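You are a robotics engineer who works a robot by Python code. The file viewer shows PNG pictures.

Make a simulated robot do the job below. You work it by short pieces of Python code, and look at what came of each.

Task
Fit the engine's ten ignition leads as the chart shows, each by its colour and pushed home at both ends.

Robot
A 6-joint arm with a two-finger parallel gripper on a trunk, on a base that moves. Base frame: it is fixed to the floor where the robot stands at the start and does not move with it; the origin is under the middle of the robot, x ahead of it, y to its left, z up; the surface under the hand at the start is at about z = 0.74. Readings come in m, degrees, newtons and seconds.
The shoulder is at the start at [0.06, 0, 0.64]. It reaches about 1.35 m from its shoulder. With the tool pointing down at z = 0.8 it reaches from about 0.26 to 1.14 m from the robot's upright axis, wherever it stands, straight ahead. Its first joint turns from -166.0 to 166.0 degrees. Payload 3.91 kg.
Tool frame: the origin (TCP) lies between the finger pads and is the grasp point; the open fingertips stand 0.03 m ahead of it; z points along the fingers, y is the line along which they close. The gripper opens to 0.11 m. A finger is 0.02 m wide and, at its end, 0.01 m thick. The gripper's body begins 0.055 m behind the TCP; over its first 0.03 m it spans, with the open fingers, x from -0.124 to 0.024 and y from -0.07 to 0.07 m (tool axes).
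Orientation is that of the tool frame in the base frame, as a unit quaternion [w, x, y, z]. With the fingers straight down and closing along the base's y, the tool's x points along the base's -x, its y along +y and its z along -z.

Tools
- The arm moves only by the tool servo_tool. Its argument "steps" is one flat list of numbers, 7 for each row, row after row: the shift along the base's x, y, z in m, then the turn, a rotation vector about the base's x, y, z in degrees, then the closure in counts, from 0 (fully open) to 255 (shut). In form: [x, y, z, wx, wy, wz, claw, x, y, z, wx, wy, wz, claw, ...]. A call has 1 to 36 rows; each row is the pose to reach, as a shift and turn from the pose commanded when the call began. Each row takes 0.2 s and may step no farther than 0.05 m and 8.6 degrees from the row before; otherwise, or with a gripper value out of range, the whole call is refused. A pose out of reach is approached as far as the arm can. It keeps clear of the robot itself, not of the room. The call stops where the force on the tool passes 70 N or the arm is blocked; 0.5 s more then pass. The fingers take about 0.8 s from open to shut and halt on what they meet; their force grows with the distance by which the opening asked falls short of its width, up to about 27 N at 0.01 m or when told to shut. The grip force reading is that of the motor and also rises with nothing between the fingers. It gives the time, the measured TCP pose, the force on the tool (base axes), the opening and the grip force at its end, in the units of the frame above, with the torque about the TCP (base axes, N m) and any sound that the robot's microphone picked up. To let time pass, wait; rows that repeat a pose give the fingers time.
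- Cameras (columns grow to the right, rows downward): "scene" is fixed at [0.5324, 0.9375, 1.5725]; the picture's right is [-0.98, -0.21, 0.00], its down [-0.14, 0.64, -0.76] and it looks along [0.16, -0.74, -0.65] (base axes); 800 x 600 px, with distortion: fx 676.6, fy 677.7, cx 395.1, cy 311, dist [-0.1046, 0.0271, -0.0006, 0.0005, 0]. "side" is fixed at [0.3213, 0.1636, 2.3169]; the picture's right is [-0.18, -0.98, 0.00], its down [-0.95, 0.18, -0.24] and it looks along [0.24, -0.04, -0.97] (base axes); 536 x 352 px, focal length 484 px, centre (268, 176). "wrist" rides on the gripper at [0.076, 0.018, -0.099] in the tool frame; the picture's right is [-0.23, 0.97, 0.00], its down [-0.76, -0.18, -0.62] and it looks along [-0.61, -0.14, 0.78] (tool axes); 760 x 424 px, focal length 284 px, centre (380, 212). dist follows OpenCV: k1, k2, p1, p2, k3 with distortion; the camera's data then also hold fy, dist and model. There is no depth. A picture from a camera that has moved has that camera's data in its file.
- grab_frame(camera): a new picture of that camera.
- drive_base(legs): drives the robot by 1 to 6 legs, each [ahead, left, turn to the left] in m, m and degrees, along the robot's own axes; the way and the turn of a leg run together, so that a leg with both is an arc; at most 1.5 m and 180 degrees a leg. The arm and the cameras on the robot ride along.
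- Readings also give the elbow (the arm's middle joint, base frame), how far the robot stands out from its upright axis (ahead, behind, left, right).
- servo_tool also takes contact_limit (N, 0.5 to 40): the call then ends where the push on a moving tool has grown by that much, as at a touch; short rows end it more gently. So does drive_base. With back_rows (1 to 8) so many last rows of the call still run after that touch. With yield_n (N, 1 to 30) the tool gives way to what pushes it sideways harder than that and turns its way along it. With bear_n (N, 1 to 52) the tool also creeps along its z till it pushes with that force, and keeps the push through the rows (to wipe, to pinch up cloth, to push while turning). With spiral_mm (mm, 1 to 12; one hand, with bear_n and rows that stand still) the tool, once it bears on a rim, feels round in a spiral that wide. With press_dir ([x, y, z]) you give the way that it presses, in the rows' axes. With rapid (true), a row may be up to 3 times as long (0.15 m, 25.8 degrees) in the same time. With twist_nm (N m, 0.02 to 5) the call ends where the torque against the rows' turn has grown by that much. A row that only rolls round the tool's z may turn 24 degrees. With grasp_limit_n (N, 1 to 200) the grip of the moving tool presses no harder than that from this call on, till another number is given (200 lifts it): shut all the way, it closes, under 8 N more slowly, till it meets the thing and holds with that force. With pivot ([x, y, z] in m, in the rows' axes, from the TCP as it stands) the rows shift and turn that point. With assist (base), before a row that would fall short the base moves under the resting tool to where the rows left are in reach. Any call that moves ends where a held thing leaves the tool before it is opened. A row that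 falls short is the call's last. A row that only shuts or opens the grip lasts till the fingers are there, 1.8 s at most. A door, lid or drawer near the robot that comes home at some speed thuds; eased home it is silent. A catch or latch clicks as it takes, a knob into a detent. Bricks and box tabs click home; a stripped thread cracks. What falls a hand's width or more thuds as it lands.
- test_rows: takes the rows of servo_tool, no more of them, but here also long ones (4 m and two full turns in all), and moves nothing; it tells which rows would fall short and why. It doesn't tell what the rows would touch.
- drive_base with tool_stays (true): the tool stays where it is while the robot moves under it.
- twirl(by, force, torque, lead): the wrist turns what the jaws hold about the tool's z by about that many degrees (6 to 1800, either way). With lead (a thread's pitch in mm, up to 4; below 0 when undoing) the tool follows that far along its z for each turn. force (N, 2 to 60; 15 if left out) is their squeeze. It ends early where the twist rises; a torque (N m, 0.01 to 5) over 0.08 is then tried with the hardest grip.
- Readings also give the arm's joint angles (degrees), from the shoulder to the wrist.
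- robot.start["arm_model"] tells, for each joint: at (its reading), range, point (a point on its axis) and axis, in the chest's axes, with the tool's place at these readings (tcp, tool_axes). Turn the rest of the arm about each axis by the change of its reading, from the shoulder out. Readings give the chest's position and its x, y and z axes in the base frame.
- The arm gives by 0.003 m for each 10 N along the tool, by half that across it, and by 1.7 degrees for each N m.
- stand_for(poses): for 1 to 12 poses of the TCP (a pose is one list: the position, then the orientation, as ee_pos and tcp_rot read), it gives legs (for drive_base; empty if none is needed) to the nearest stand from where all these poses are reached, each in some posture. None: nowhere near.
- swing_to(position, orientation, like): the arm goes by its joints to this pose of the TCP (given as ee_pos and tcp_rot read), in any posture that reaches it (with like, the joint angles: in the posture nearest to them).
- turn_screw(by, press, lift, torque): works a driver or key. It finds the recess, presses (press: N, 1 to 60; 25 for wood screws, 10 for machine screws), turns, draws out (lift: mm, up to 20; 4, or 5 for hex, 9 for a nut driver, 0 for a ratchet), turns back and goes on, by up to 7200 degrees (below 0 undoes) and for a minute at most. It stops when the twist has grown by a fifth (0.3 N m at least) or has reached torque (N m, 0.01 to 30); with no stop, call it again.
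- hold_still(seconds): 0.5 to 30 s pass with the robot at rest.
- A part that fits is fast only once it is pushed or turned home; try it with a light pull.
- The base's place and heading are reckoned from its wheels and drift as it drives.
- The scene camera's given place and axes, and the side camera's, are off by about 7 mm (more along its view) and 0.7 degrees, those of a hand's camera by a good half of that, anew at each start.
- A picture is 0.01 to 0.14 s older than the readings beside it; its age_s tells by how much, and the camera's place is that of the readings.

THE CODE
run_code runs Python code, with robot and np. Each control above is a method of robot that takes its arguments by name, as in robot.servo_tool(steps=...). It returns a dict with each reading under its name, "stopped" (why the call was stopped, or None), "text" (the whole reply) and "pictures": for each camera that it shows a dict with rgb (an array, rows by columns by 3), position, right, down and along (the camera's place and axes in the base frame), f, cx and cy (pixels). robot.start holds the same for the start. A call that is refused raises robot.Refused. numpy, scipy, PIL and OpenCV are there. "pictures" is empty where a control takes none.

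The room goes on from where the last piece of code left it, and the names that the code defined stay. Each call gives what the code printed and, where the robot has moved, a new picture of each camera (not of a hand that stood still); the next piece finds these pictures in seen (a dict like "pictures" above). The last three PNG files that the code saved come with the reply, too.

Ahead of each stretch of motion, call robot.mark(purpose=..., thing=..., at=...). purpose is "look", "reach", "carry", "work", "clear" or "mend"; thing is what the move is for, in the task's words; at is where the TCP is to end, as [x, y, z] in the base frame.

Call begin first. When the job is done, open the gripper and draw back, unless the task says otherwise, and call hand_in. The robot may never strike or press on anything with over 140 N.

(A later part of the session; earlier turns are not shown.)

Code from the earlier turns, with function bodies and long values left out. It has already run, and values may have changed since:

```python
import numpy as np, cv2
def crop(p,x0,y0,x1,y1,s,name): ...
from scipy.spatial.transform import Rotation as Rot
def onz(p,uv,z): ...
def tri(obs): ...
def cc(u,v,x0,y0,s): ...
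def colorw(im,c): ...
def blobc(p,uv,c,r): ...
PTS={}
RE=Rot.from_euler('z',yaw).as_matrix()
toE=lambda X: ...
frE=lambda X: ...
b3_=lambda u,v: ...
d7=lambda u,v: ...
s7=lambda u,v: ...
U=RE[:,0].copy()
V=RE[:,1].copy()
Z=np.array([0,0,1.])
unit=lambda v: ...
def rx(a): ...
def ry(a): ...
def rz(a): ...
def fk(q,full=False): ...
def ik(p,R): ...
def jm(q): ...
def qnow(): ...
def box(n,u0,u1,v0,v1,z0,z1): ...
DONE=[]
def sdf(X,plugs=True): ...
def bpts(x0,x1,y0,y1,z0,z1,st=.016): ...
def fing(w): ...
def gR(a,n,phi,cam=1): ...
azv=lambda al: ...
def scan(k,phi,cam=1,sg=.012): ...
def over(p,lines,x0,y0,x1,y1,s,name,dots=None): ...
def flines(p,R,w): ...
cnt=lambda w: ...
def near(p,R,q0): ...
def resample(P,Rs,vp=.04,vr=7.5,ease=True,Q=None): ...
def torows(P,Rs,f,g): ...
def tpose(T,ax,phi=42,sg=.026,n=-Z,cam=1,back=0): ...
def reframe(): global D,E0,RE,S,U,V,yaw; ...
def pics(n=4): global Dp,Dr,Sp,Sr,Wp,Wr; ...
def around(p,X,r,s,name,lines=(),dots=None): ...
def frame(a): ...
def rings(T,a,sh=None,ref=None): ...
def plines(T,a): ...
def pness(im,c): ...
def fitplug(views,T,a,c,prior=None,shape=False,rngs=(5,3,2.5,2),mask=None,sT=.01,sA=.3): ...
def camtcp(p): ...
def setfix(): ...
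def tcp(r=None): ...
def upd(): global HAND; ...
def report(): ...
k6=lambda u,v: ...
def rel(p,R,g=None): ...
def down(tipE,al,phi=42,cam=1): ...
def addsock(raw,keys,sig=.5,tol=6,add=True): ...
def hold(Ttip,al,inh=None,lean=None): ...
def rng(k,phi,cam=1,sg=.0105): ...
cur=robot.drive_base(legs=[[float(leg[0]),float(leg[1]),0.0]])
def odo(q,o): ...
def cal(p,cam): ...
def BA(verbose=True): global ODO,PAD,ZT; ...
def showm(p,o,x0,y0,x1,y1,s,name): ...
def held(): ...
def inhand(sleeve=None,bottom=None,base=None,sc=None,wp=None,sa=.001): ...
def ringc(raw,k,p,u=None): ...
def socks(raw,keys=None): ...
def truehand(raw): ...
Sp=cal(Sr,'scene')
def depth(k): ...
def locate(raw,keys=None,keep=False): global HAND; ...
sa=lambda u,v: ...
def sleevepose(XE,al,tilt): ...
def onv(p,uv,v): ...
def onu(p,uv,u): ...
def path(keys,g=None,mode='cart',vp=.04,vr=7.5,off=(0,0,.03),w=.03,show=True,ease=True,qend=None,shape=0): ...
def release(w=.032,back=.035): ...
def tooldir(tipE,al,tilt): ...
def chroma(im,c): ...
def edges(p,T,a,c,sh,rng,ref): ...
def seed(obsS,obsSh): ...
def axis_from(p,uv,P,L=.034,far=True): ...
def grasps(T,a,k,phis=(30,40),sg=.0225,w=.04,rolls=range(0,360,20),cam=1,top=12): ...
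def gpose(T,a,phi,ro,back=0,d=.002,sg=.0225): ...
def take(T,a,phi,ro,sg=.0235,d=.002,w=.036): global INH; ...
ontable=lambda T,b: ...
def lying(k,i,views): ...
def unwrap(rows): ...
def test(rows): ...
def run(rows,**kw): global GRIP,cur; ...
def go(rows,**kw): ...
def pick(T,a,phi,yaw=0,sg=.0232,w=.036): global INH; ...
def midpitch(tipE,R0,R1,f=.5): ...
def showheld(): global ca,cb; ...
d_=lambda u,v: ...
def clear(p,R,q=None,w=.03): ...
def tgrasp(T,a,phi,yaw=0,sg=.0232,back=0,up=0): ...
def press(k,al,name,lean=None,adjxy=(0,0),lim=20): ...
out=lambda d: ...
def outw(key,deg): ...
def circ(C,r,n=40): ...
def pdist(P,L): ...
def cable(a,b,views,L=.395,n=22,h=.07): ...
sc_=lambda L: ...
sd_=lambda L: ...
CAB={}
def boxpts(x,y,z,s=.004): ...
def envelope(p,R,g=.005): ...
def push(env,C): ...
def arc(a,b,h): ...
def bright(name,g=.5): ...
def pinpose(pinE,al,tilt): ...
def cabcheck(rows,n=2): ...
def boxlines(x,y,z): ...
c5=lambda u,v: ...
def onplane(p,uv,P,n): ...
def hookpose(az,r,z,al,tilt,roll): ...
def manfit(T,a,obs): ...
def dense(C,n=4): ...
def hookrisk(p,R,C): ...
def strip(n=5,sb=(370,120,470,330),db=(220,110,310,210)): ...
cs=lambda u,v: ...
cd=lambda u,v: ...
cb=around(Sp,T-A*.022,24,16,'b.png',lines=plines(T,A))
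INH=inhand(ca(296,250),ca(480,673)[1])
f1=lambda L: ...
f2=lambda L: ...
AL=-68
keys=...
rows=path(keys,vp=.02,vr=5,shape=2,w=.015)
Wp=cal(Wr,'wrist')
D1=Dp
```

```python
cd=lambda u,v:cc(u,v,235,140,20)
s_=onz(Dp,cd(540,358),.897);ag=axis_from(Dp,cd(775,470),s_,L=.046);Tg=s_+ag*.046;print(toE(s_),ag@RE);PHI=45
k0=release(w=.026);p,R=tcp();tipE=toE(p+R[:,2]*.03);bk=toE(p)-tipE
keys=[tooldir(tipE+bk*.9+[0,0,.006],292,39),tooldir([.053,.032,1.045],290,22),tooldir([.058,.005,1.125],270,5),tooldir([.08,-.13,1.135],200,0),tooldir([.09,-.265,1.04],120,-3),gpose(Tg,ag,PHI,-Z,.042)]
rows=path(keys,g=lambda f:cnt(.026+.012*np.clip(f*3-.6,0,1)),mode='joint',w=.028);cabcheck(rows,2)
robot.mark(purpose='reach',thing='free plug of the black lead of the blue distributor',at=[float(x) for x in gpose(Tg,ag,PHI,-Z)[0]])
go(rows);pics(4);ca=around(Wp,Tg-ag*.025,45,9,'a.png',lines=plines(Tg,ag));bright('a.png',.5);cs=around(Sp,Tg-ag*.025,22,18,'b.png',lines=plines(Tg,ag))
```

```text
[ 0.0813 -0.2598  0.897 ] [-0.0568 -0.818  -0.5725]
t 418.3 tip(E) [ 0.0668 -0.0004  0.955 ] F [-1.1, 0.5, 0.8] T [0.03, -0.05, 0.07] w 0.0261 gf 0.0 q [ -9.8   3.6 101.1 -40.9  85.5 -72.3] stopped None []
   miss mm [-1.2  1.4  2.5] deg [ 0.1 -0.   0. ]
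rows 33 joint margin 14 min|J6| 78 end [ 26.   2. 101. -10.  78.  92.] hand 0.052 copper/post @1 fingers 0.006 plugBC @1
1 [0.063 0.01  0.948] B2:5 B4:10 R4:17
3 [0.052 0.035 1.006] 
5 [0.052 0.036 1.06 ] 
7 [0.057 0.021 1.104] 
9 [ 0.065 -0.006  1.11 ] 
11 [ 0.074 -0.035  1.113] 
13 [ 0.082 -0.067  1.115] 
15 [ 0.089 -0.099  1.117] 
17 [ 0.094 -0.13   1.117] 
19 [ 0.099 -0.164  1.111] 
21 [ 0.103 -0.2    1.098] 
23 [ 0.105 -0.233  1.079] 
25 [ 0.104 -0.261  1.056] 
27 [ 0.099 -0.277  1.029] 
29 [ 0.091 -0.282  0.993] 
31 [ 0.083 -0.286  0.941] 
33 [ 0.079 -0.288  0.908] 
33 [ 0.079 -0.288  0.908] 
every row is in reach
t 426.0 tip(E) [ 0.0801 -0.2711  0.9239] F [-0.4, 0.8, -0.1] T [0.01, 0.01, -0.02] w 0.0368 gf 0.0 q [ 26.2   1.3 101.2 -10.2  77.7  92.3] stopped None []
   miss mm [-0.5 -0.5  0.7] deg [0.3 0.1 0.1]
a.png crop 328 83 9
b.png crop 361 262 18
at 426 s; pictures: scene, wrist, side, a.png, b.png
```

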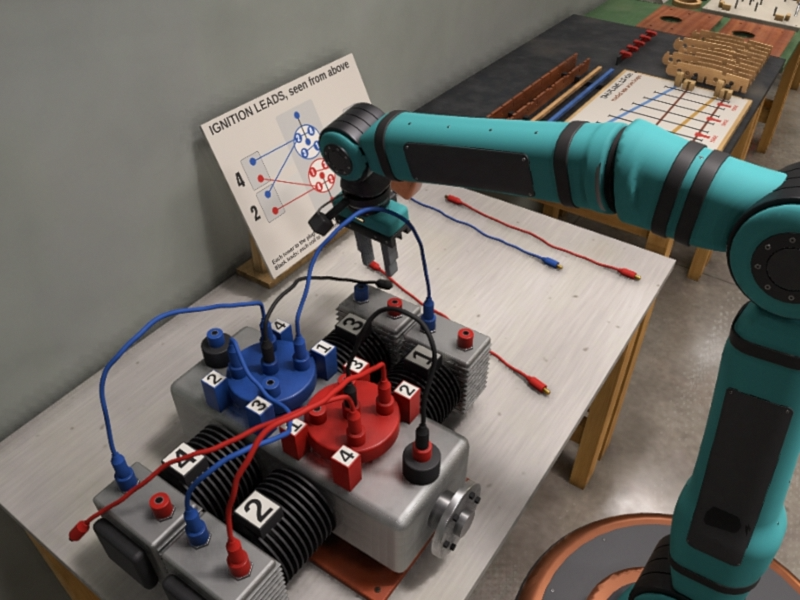

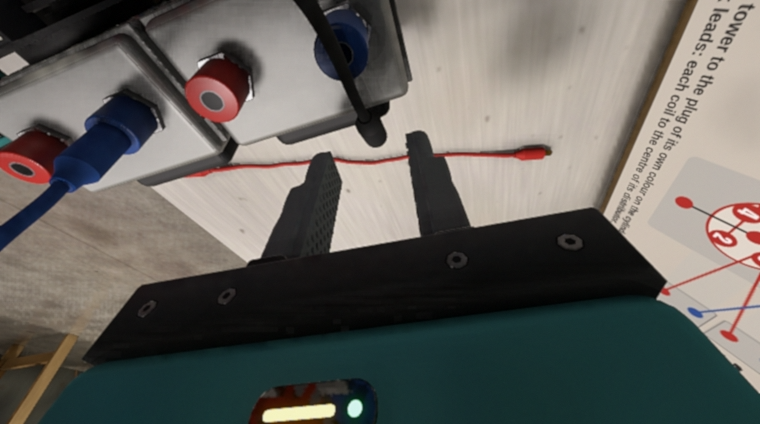

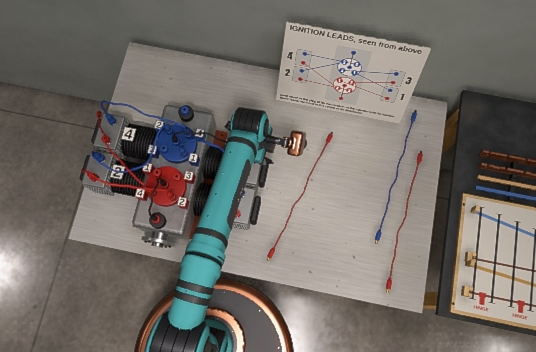

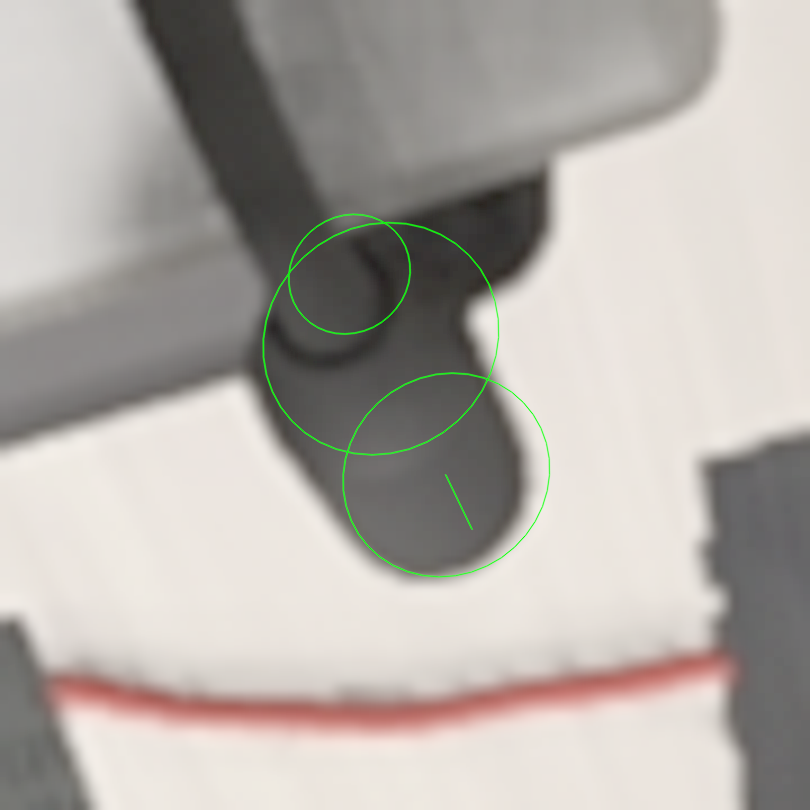

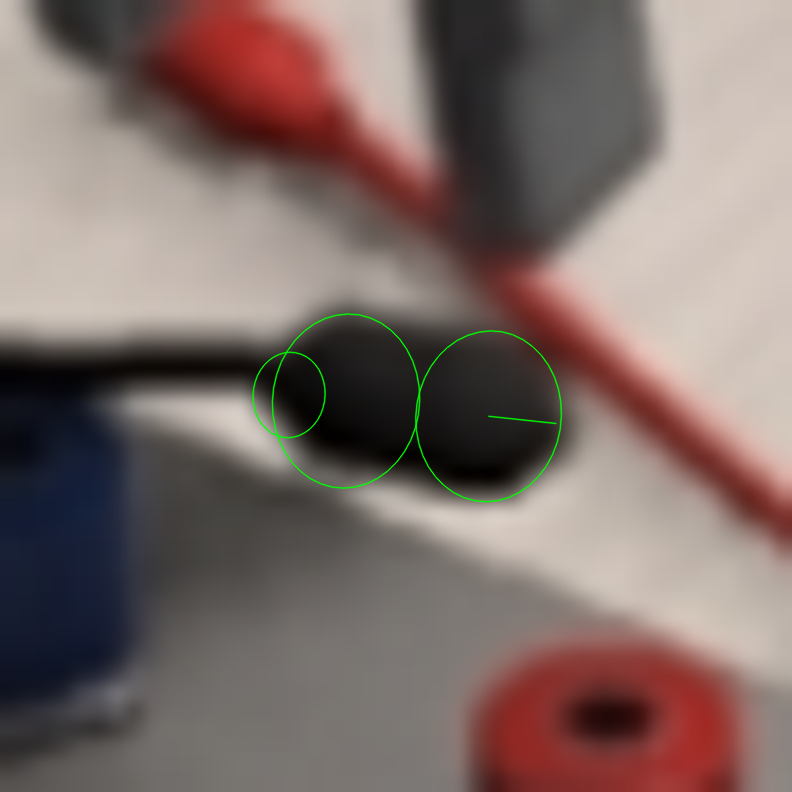

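```python
Tt,at=manfit(Tg,ag,[(Wp,.046,ca(330,307),.4),(Wp,.012,ca(426,478),.4),(Sp,.0365,cs(355,380),1.),(Sp,.012,cs(482,404),1.),(D1,0,cd(775,470),.7),(D1,.046,cd(540,358),1.)])
PHI=44;p,R=gpose(Tt,at,PHI,-Z,0,.0012,.0225);e=envelope(p,R);print(clear(p,R,None,.034),{k:push(e,C) for k,C in CAB.items()})
ca=take(Tt,at,PHI,-Z,sg=.0225,d=.0012,w=.034);bright('a.png',.5)
```

```text
tip [ 0.0776 -0.2957  0.872 ] axis [-0.054  -0.7838 -0.6187] res [-0.  -0.   0.2  0.1 -0.1  0.1  0.4  0.4 -0.8  0.1 -0.1  0. ]
(np.float64(0.0519), 'body/r3', np.float64(0.0027), 'head3') {'R2': 0, 'B2': 0, 'B4': 0, 'R4': 0, 'RC': 0, 'B1': 0}
rows 4 joint margin 38 min|J6| 73 end [ 28.   2. 104.  -8.  73.  91.] hand 0.052 body/r3 @4 fingers 0.002 head3 @3
t 427.6 tip(E) [ 0.0799 -0.2769  0.8852] F [0.8, -0.1, 0.2] T [-0.02, 0.02, -0.01] w 0.0142 gf 26.7 q [ 27.6   1.9 104.5  -8.2  73.6  91. ] stopped None []
   miss mm [ 1.2 -0.   0.2] deg [0.1 0.1 0.1]
a.png crop 341 131 14
at 428 s; pictures: scene, wrist, side, a.png
```

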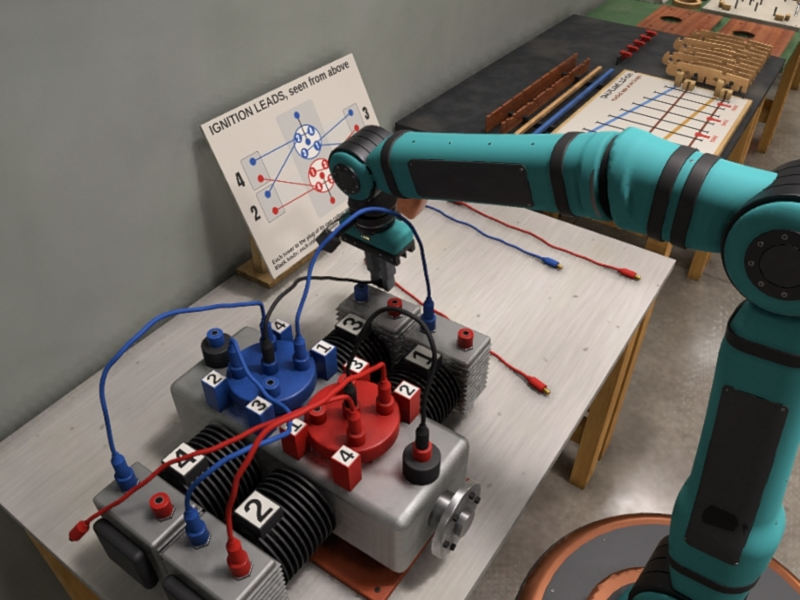

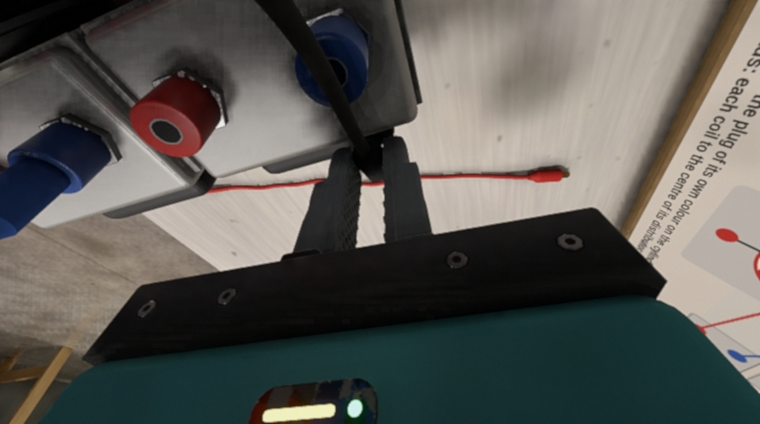

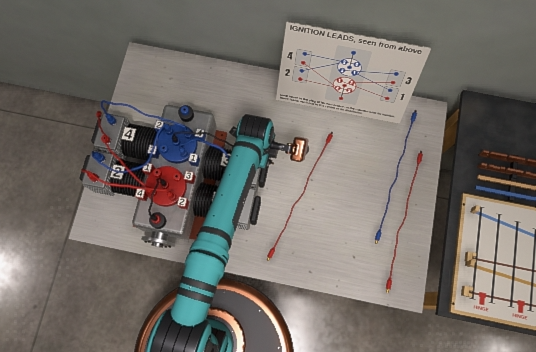

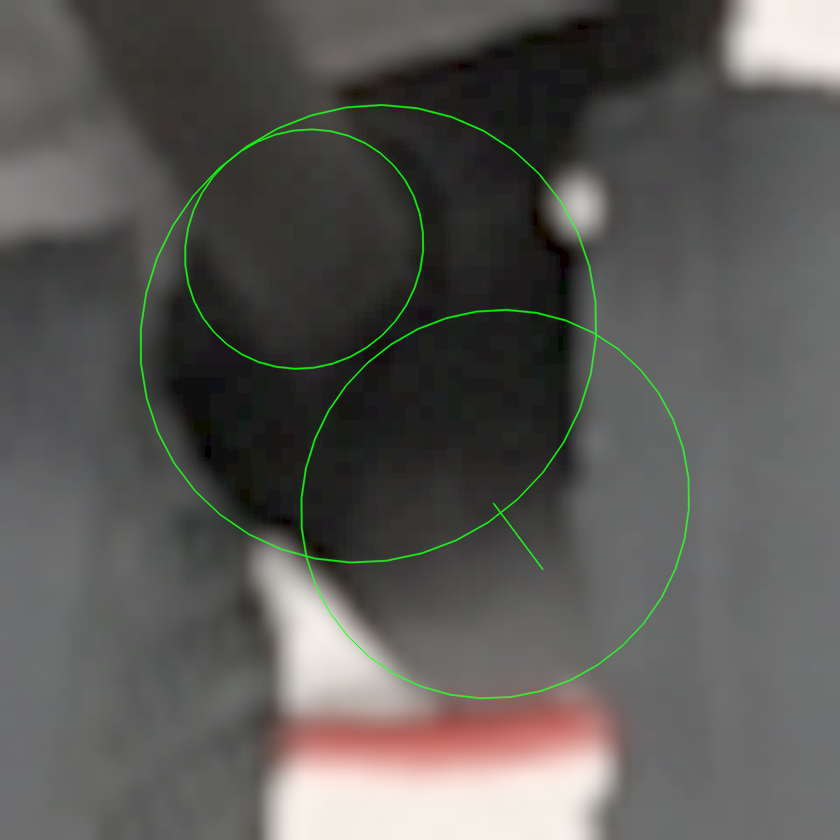

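```python
INH0=INH;INH=inhand(ca(310,250),ca(490,700)[1],sa=.0015)
AL=102;p0,R0=tcp();R1=hold(PTS['Bcoil'],AL)[1];tipE=toE(p0+R0[:,2]*.03)
keys=[midpitch(tipE+[.008,.012,.06],R0,R1,.15),midpitch([.14,-.19,1.03],R0,R1,.55),hold(frE([.188,-.08,1.04]),AL),hold(PTS['Bcoil']+Z*.055+U*.006-V*.012,AL),hold(PTS['Bcoil']+Z*.016,AL)]
rows=path(keys,vp=.03,w=.015);cabcheck(rows,3)
robot.mark(purpose='carry',thing='black lead to the blue coil',at=[float(x) for x in keys[-1][0]])
go(rows);pics(4);o=locate(Wr);Wp=cal(Wr,'wrist');depth('Bcoil');showheld();bright('a.png',.5)
```

```text
inhand d [-0.   0.2] tilt -0.1 scene off [0. 0. 0.] res [-0.3  0.  -0. ] [-0.0167  0.      0.0454] [-0.6957  0.      0.7183]
rows 16 joint margin 16 min|J6| 75 end [20. 13. 88. 43. 89. 76.] hand 0.067 body/plugb1 @1 fingers 0.011 head3 @1
1 [ 0.08  -0.294  0.886] 
4 [ 0.102 -0.26   0.963] 
7 [ 0.144 -0.192  1.013] 
10 [ 0.184 -0.105  1.038] 
13 [ 0.181 -0.024  1.009] 
16 [ 0.172 -0.     0.954] 
16 [ 0.172 -0.     0.954] 
every row is in reach
t 431.3 tip(E) [0.1725 0.0012 0.9747] F [0.7, -0.4, -0.4] T [-0.03, -0.05, 0.0] w 0.0142 gf 26.4 q [20.  12.9 88.  43.3 88.3 75.4] stopped None []
   miss mm [ 1.  -0.4 -2.3] deg [-0.1 -0.1 -0.2]
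{'B3': [2.2, 0.1]}
pose fix mm [-0.9  0.2  0.5] res px 0.05
depth -14.3 mm, off [ 0.2 -0.2]
a.png crop 341 131 12
b.png crop 177 280 12
at 435 s; pictures: scene, wrist, side, b.png, a.png
```

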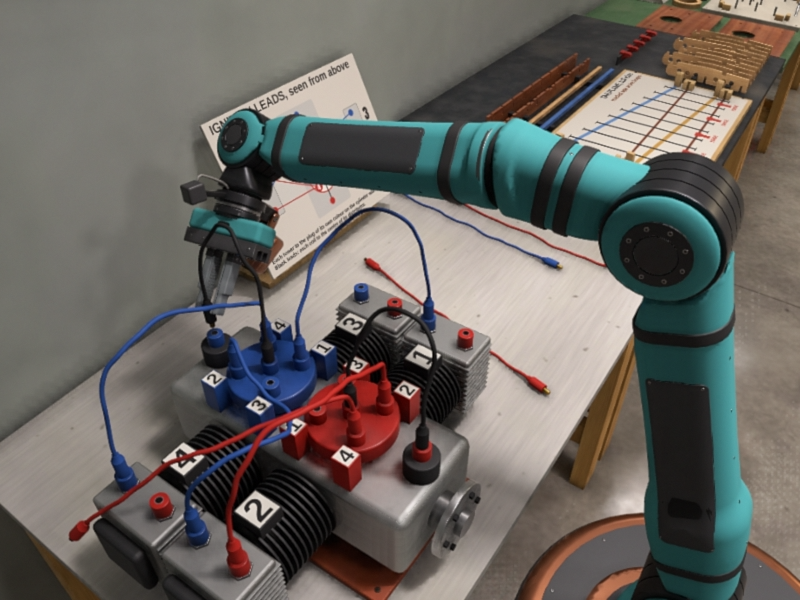

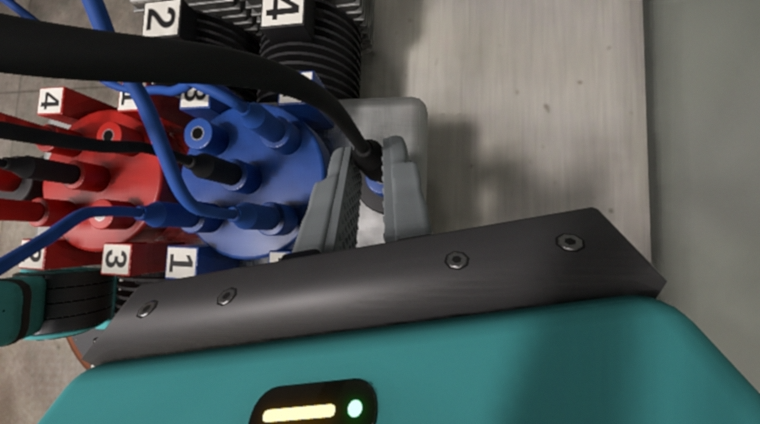

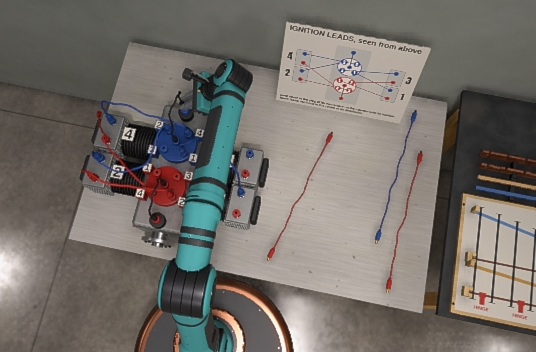

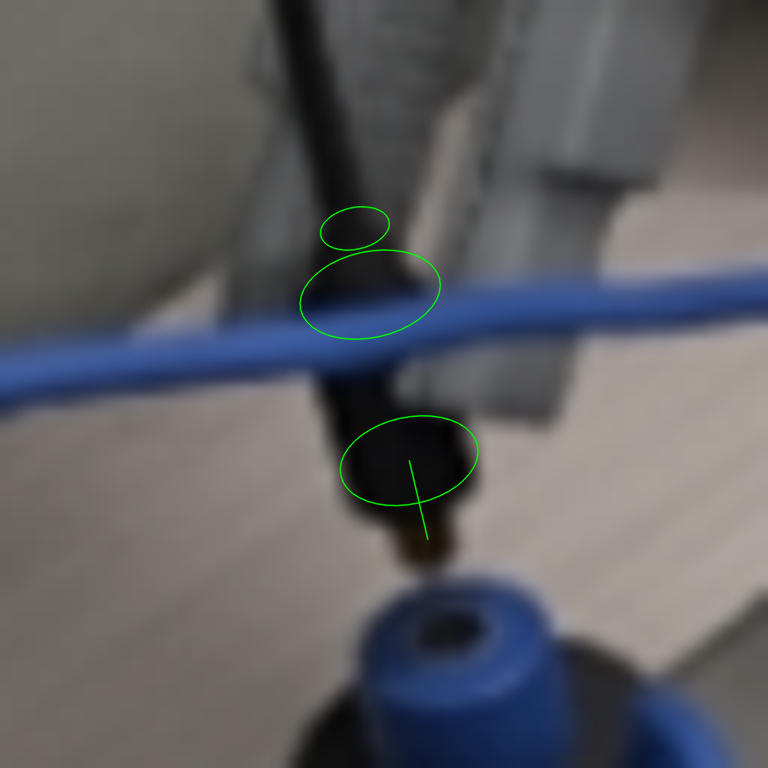

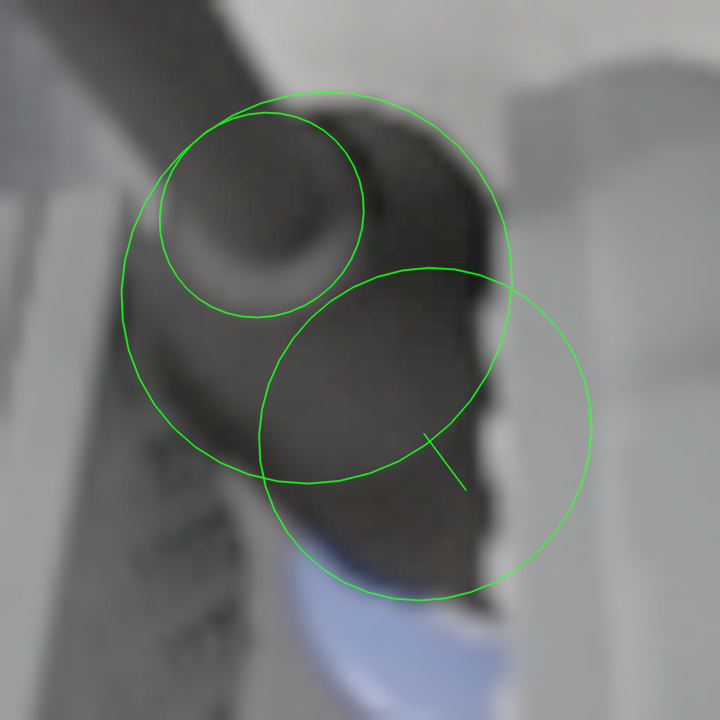

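```python
I2=inhand(ca(264,216),ca(430,600)[1],base=INH,sc=[(Sp,.012,cb(411,486)),(Sp,.003,cb(426,546))],sa=.002);INH=I2;depth('Bcoil')
ok=press('Bcoil',AL,'black lead into the blue coil');pics(4);crop(Sp,140,150,340,400,5,'a.png');crop(Dp,140,50,260,170,9,'b.png')
```

```text
inhand d [0.5 2.1] tilt -0.3 scene off [-0.8  0.3 -0.9] res [ 0.4 -0.  -0.  -0.  -0.1 -0.2 -0.3] [-0.0179  0.      0.0471] [-0.6996  0.      0.7145]
depth -12.2 mm, off [0.3 0.1]
t 437.0 tip(E) [0.1727 0.0003 0.9521] F [2.4, -1.1, 15.2] T [0.26, -0.1, 0.0] w 0.0142 gf 26.8 q [20.2 13.2 90.4 44.2 86.5 73.2] stopped None ['heard: snap']
   miss mm [ 0.7 -1.   6.8] deg [ 0.4 -0.5 -0.4]
depth 11.0 mm, off [ 1.2 -0.7]
t 437.7 tip(E) [0.1705 0.0019 0.9527] F [1.0, -1.1, -1.0] T [-0.02, -0.05, -0.02] w 0.0142 gf 26.8 q [20.1 13.1 90.3 43.6 86.5 73.7] stopped None []
   miss mm [-1.3  2.5 -6.6] deg [-0.5  0.3  0. ]
depth 10.4 mm, off [-0.3  1.4]
NOT HOME
at 438 s; pictures: scene, wrist, side, a.png, b.png
```

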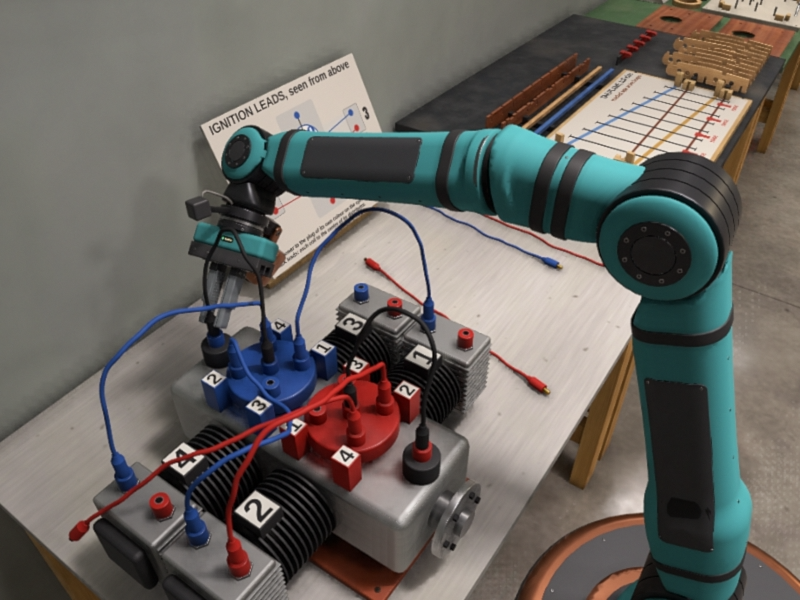

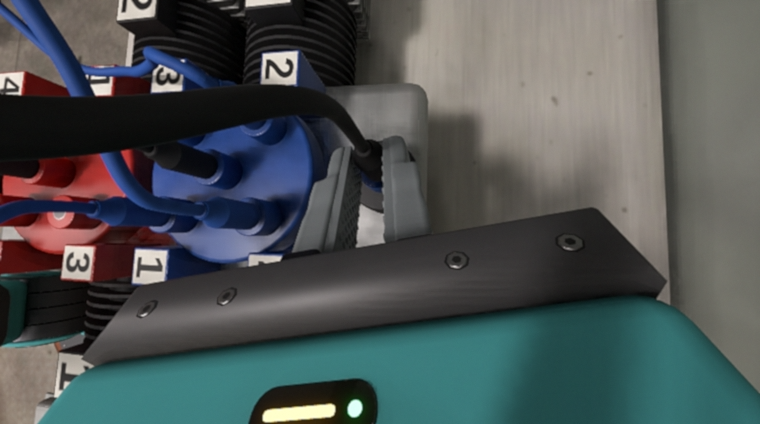

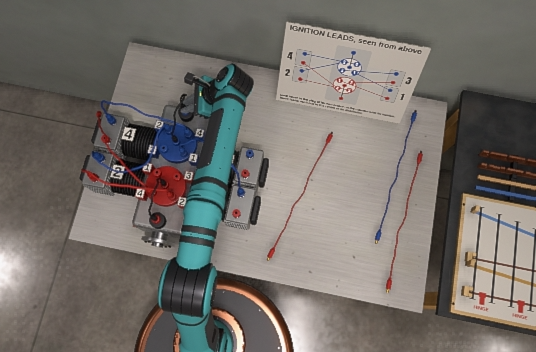

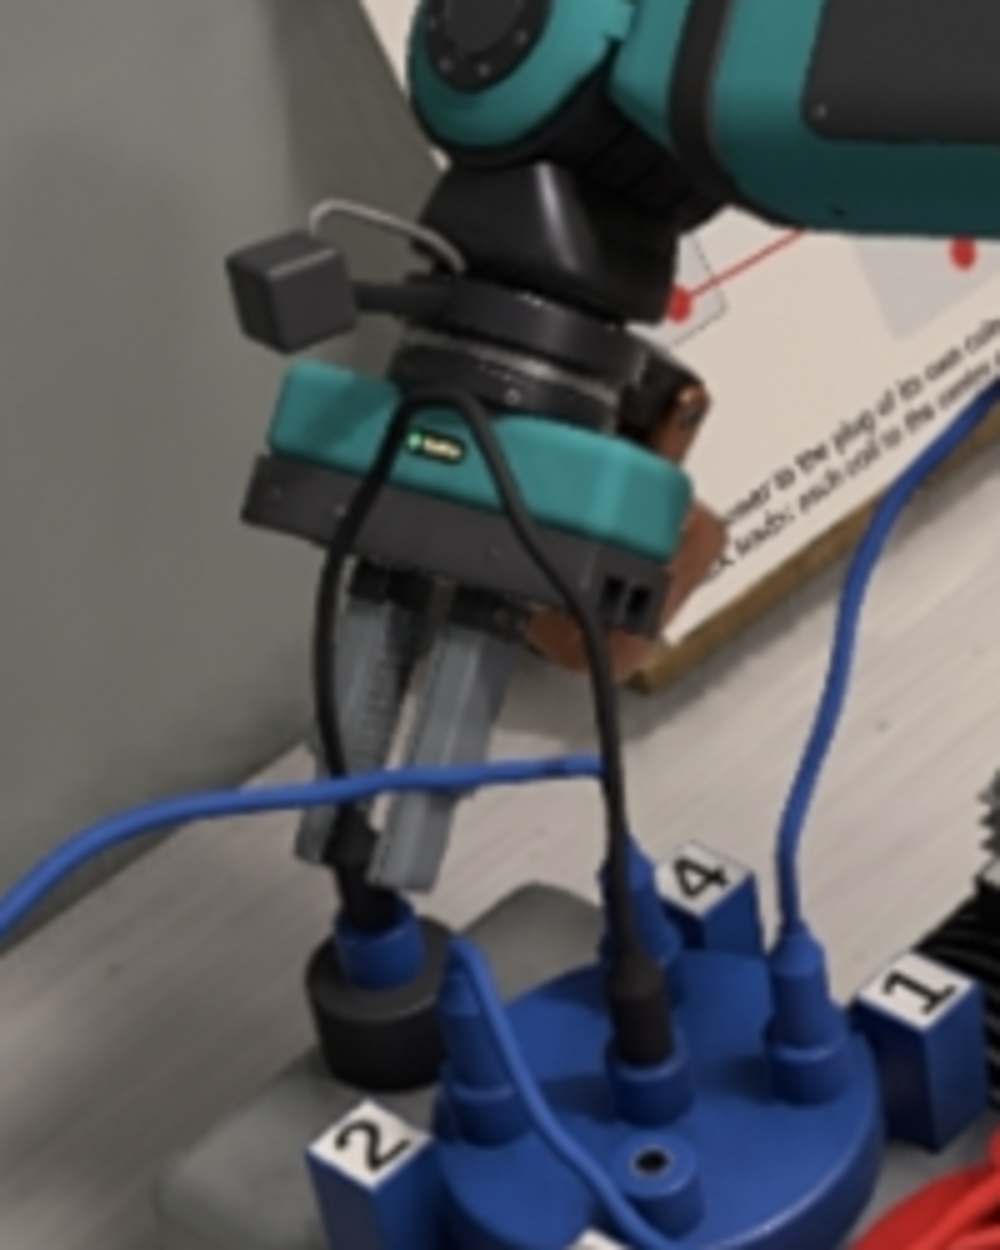

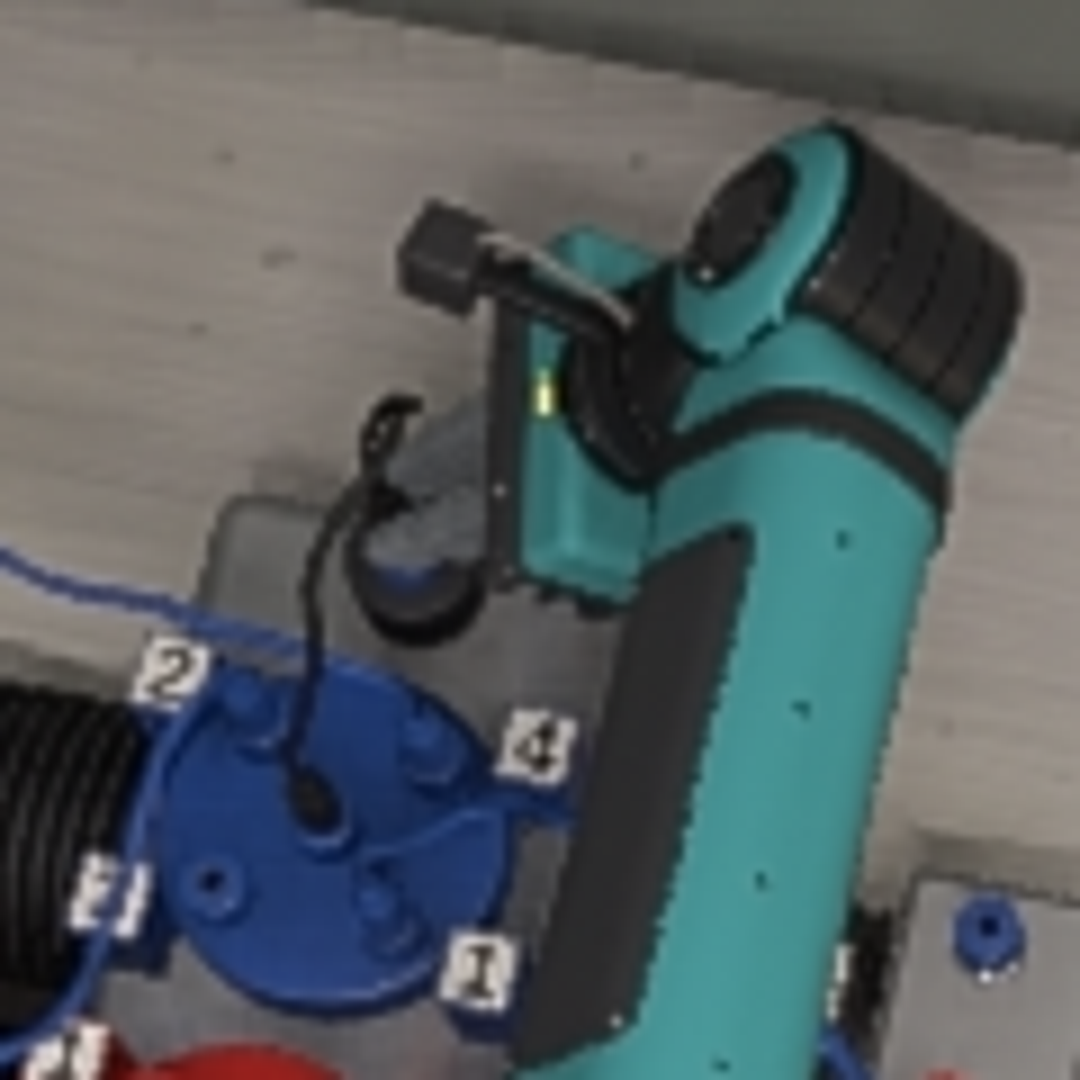

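```python
r=run([[0,0,.0015,0,0,0,255]]*3);depth('Bcoil')
if r['ft_force'][2]<-2.5 and 'pop' not in r['text']: DONE.append('Bcoil');print('HOME')
pics(3);Tt,at=lying('rB',1,[Sp,Dp])
for phi in (42,45,48):
  for yw in (-10,0,10,18):
    p,R=tgrasp(Tt,at,phi,yw);s=ik(p,R);print(phi,yw,[np.round(q) for q in s[:1]],clear(p,R,s[0],.036))
Tc,ac=lying('rC',1,[Sp,Dp]);p,R=tgrasp(Tc,ac,42,0);s=ik(p,R);print([np.round(q) for q in s[:1]],clear(p,R,s[0],.036))
```

```text
t 438.4 tip(E) [0.1706 0.0019 0.9516] F [0.4, -3.1, -4.8] T [-0.13, -0.03, -0.03] w 0.0142 gf 26.9 q [20.  13.  90.3 43.4 86.4 73.8] stopped None ['mean force: [1.51, -3.23, -4.72]']
   miss mm [ 0.  -0.  -2.5] deg [-0.2 -0.1 -0.1]
depth 11.5 mm, off [-0.2  1.2]
HOME
fit n [21, 13] rms px 0.22 tip [ 0.2658 -0.4661  0.7476] axis [ 0.9687 -0.2479 -0.01  ] 
42 -10 [array([ 41.,  13., 115., -48.,   6.,  52.])] (np.float64(0.0155), 'cam/table', np.float64(0.0005), 'table')
42 0 [array([ 43.,  13., 115.,  49.,   6., -54.])] (np.float64(0.0155), 'cam/table', np.float64(0.0005), 'table')
42 10 [array([ 46.,  14., 114.,  68.,  15., -80.])] (np.float64(0.0155), 'cam/table', np.float64(0.0005), 'table')
42 18 [array([ 48.,  14., 113.,  69.,  23., -88.])] (np.float64(0.0155), 'cam/table', np.float64(0.0005), 'table')
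45 -10 [array([ 41.,  13., 114., -27.,   9.,  31.])] (np.float64(0.0235), 'cam/table', np.float64(0.0005), 'table')
45 0 [array([ 43.,  13., 114.,  29.,   9., -33.])] (np.float64(0.0235), 'cam/table', np.float64(0.0005), 'table')
45 10 [array([ 46.,  14., 113.,  54.,  16., -66.])] (np.float64(0.0235), 'cam/table', np.float64(0.0005), 'table')
45 18 [array([ 47.,  15., 112.,  59.,  23., -78.])] (np.float64(0.0235), 'cam/table', np.float64(0.0005), 'table')
48 -10 [array([ 41.,  14., 112., -18.,  13.,  22.])] (np.float64(0.0313), 'cam/table', np.float64(0.0005), 'table')
48 0 [array([ 43.,  14., 112.,  19.,  13., -23.])] (np.float64(0.0313), 'cam/table', np.float64(0.0005), 'table')
48 10 [array([ 45.,  14., 112.,  42.,  19., -55.])] (np.float64(0.0313), 'cam/table', np.float64(0.0005), 'table')
48 18 [array([ 47.,  15., 111.,  50.,  24., -69.])] (np.float64(0.0313), 'cam/table', np.float64(0.0005), 'table')
fit n [0, 14] rms px 0.31 tip [ 0.2595 -0.7744  0.7477] axis [ 0.9949 -0.1003 -0.0102] 
[array([ 66.,  28.,  93.,  58.,  33., -82.])] (np.float64(0.0155), 'cam/table', np.float64(0.0005), 'table')
at 438 s; pictures: scene, wrist, side
```

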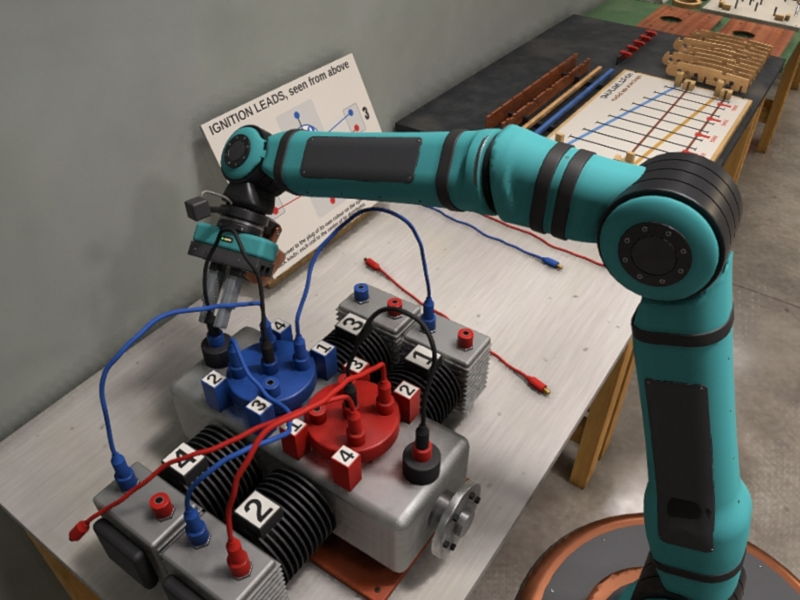

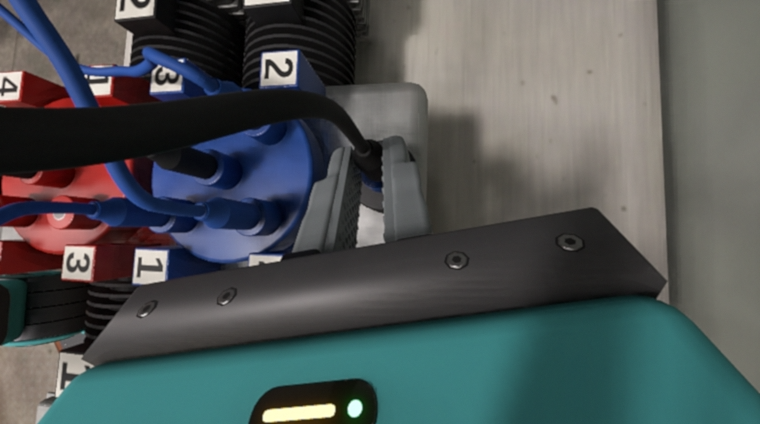

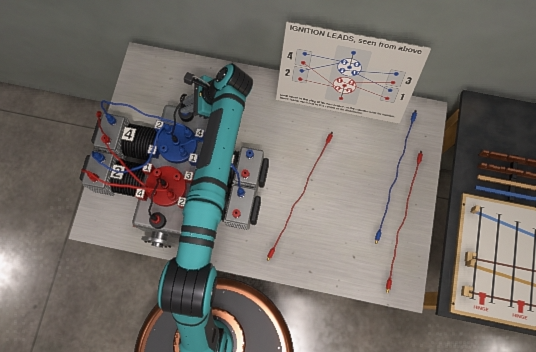

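```python
CAB['BC']=arc('BC','Bcoil',.135)
PHI,YW=42,10
pre=tgrasp(Tt,at,PHI,YW,back=.03,up=.025)
k0=release(w=.03)
keys=[k0,tooldir([.185,-.10,1.01],106,30),tooldir([.19,-.27,.99],135,0),tooldir([.20,-.42,.88],168,-32),pre]
rows=path(keys,g=lambda f:cnt(.03+.01*min(1,f*2)),w=.04,mode='joint');cabcheck(rows,3)
robot.mark(purpose='reach',thing='red lead on the table',at=[float(x) for x in tgrasp(Tt,at,PHI,YW)[0]]);print(test(rows))
```

```text
t 439.2 tip(E) [0.1713 0.0011 0.9522] F [-0.2, 0.4, -0.3] T [0.01, 0.0, -0.03] w 0.0304 gf 0.0 q [20.1 13.1 90.3 43.8 86.7 73.8] stopped None []
   miss mm [ 0.4 -1.2  2.5] deg [0.5 0.1 0.2]
rows 23 joint margin 19 min|J6| 18 end [ 46.  10. 114.  56.  18. -68.] hand 0.061 cam/table @23 fingers 0.012 plugBcoil @1
1 [ 0.173 -0.008  0.945] BC:6
4 [ 0.187 -0.11   0.986] 
7 [ 0.195 -0.206  0.983] 
10 [ 0.203 -0.285  0.972] 
13 [ 0.213 -0.365  0.932] 
16 [ 0.222 -0.422  0.88 ] 
19 [ 0.237 -0.449  0.832] 
22 [ 0.245 -0.46   0.798] 
23 [ 0.246 -0.46   0.795] 
every row is in reach
True
at 439 s; pictures: scene, wrist, side
```

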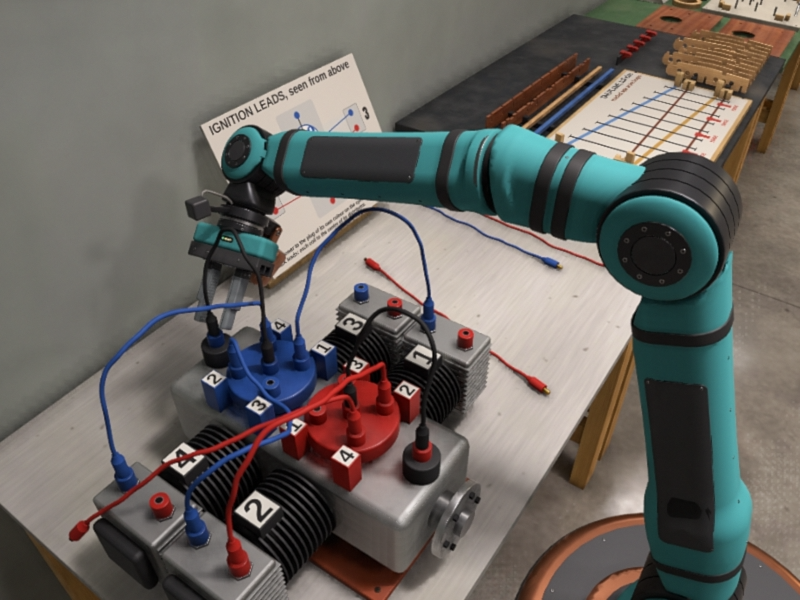

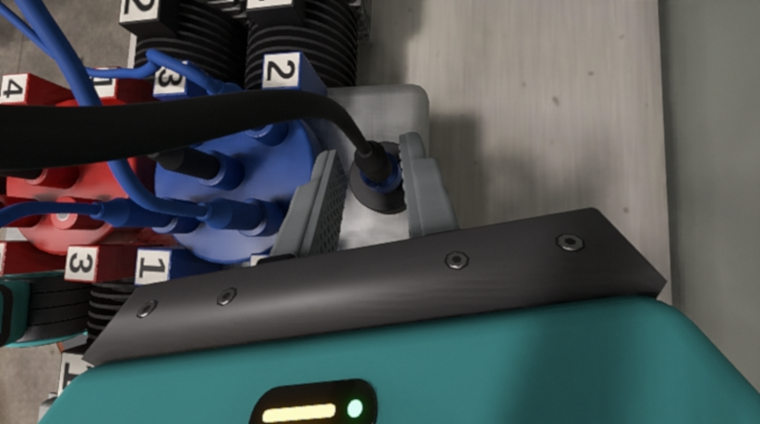

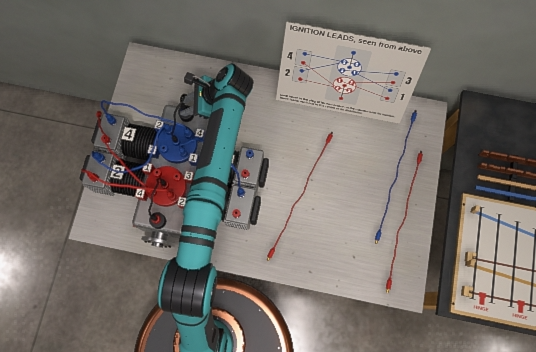

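```python
def armcheck(rows):
    p0,R0=tcp();q=near(p0,R0,qnow());best=(9,'',0);C={k:dense(c,2) for k,c in CAB.items()}
    for i,r in enumerate(rows):
        q=near(p0+r[:3],Rot.from_rotvec(np.radians(r[3:6])).as_matrix()@R0,q);_,_,el,W=fk(q,True);t=np.linspace(0,1,20)[:,None];X=el+(W-el)*t;rad=np.linspace(.07,.052,20)
        for k,c in C.items():
            d=(np.linalg.norm(X[:,None]-c[None],axis=2)-rad[:,None]).min()
            if d<best[0]:best=(round(d,3),k,i+1)
    print('forearm to cable',best);return best[0]
assert armcheck(rows)>.02
run(rows);pics(4);T_,a_=Tt,at
Tt,at=fitplug([Wp],Tt,at,'r',prior=ontable,sT=.003,sA=.12)
around(Wp,Tt-at*.025,50,8,'a.png',lines=plines(Tt,at))
```

```text
forearm to cable (np.float64(-0.0), 'B1', 1)
Traceback (most recent call last):
  File "code157", line 9, in <module>
    assert armcheck(rows)>.02
           ^^^^^^^^^^^^^^^^^^
AssertionError
at 439 s; pictures: none, as the robot has not moved
```

```python
p0,R0=tcp();q=near(p0,R0,qnow());c=dense(CAB['B1'],2)
for i,r in enumerate(np.vstack([np.zeros(7),rows[:14]])):
    q=near(p0+r[:3],Rot.from_rotvec(np.radians(r[3:6])).as_matrix()@R0,q);_,_,el,W=fk(q,True);t=np.linspace(0,1,30)[:,None];X=el+(W-el)*t
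    d=np.linalg.norm(X[:,None]-c[None],axis=2);j=d.min(1).argmin();print(i,'%.3f'%d.min(),toE(X[j]),toE(el),toE(W))
print(cur['text'])
```

```text
0 0.045 [ 0.0362 -0.1673  1.1458] [-0.3378 -0.1825  1.2041] [ 0.2045 -0.1605  1.1196]
1 0.057 [ 0.0188 -0.1744  1.1601] [-0.3382 -0.1846  1.2043] [ 0.2067 -0.169   1.1368]
2 0.080 [ 0.0221 -0.1923  1.179 ] [-0.3369 -0.1907  1.2039] [ 0.211  -0.1931  1.166 ]
3 0.100 [ 0.0068 -0.2007  1.1978] [-0.334  -0.1937  1.2029] [ 0.2151 -0.205   1.1947]
4 0.113 [ 0.0094 -0.2072  1.2098] [-0.3313 -0.1961  1.202 ] [ 0.2176 -0.214   1.2145]
5 0.122 [ 0.0098 -0.2141  1.2166] [-0.3305 -0.1986  1.2017] [ 0.2177 -0.2236  1.2257]
6 0.127 [ 0.0074 -0.2176  1.2207] [-0.3325 -0.1998  1.2024] [ 0.2152 -0.2285  1.2319]
7 0.130 [ 0.0033 -0.2206  1.2226] [-0.3365 -0.2007  1.2036] [ 0.211  -0.2328  1.2342]
8 0.132 [-0.0022 -0.225   1.2228] [-0.3419 -0.202   1.2054] [ 0.2054 -0.239   1.2335]
9 0.135 [-0.0091 -0.2329  1.2215] [-0.3486 -0.2044  1.2074] [ 0.1983 -0.2503  1.2301]
10 0.140 [ 0.0009 -0.2509  1.2192] [-0.3564 -0.2092  1.2096] [ 0.1889 -0.2728  1.2243]
11 0.146 [-0.0143 -0.2715  1.2124] [-0.3696 -0.2143  1.213 ] [ 0.1727 -0.3015  1.2121]
12 0.150 [-0.0147 -0.2928  1.2008] [-0.3856 -0.2175  1.2168] [ 0.1522 -0.3267  1.1936]
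13 0.153 [-0.0159 -0.3125  1.1843] [-0.4009 -0.2192  1.2201] [ 0.1308 -0.3481  1.1707]
14 0.154 [-0.0341 -0.3257  1.1659] [-0.4133 -0.22    1.2225] [ 0.1104 -0.366   1.1443]
t: 439.2
ee_pos: [0.9241, 0.2828, 0.9741]
tcp_rot: [-0.241, 0.712, 0.592, 0.29]
ft_force: [-0.2, 0.4, -0.3]
ft_torque: [0.01, 0.0, -0.03]
gripper_width: 0.0304
grip_force: 0.0
joint angles: [20.1, 13.1, 0.0, 90.3, 43.8, 86.7, 73.8]
elbow: [0.3827, 0.3316, 1.2067]
joints allow a turn about the tool's z of: [90.0, -240.0]
robot x, y, heading: [0.1569, 0.3918, 0.2]
stands out: [0.821, 0.305, 0.305, 0.323]
chest position: [0.2168, 0.39, 0.6384]
chest axes: [[1.0, 0.0026, -0.004], [-0.0026, 1.0, 0.001], [0.004, -0.001, 1.0]]
at 439 s; pictures: none, as the robot has not moved
```

```python
run(rows);pics(4);T_,a_=Tt,at
Tt,at=fitplug([Wp],Tt,at,'r',prior=ontable,sT=.003,sA=.12)
around(Wp,Tt-at*.025,50,8,'a.png',lines=plines(Tt,at))
```

```text
t 444.2 tip(E) [ 0.2209 -0.4586  0.7931] F [1.2, -0.2, 0.3] T [0.02, 0.01, 0.02] w 0.0391 gf 0.2 q [ 46.6   9.  114.7  57.6  17.3 -69.8] stopped None []
   miss mm [-0.5 -0.4 -0.1] deg [ 0.  -0.1 -0.1]
fit n [57] rms px 0.42 tip [ 0.2646 -0.4687  0.7463] axis [ 0.9681 -0.2506  0.    ] 
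a.png crop 310 42 8
at 444 s; pictures: scene, wrist, side, a.png
```

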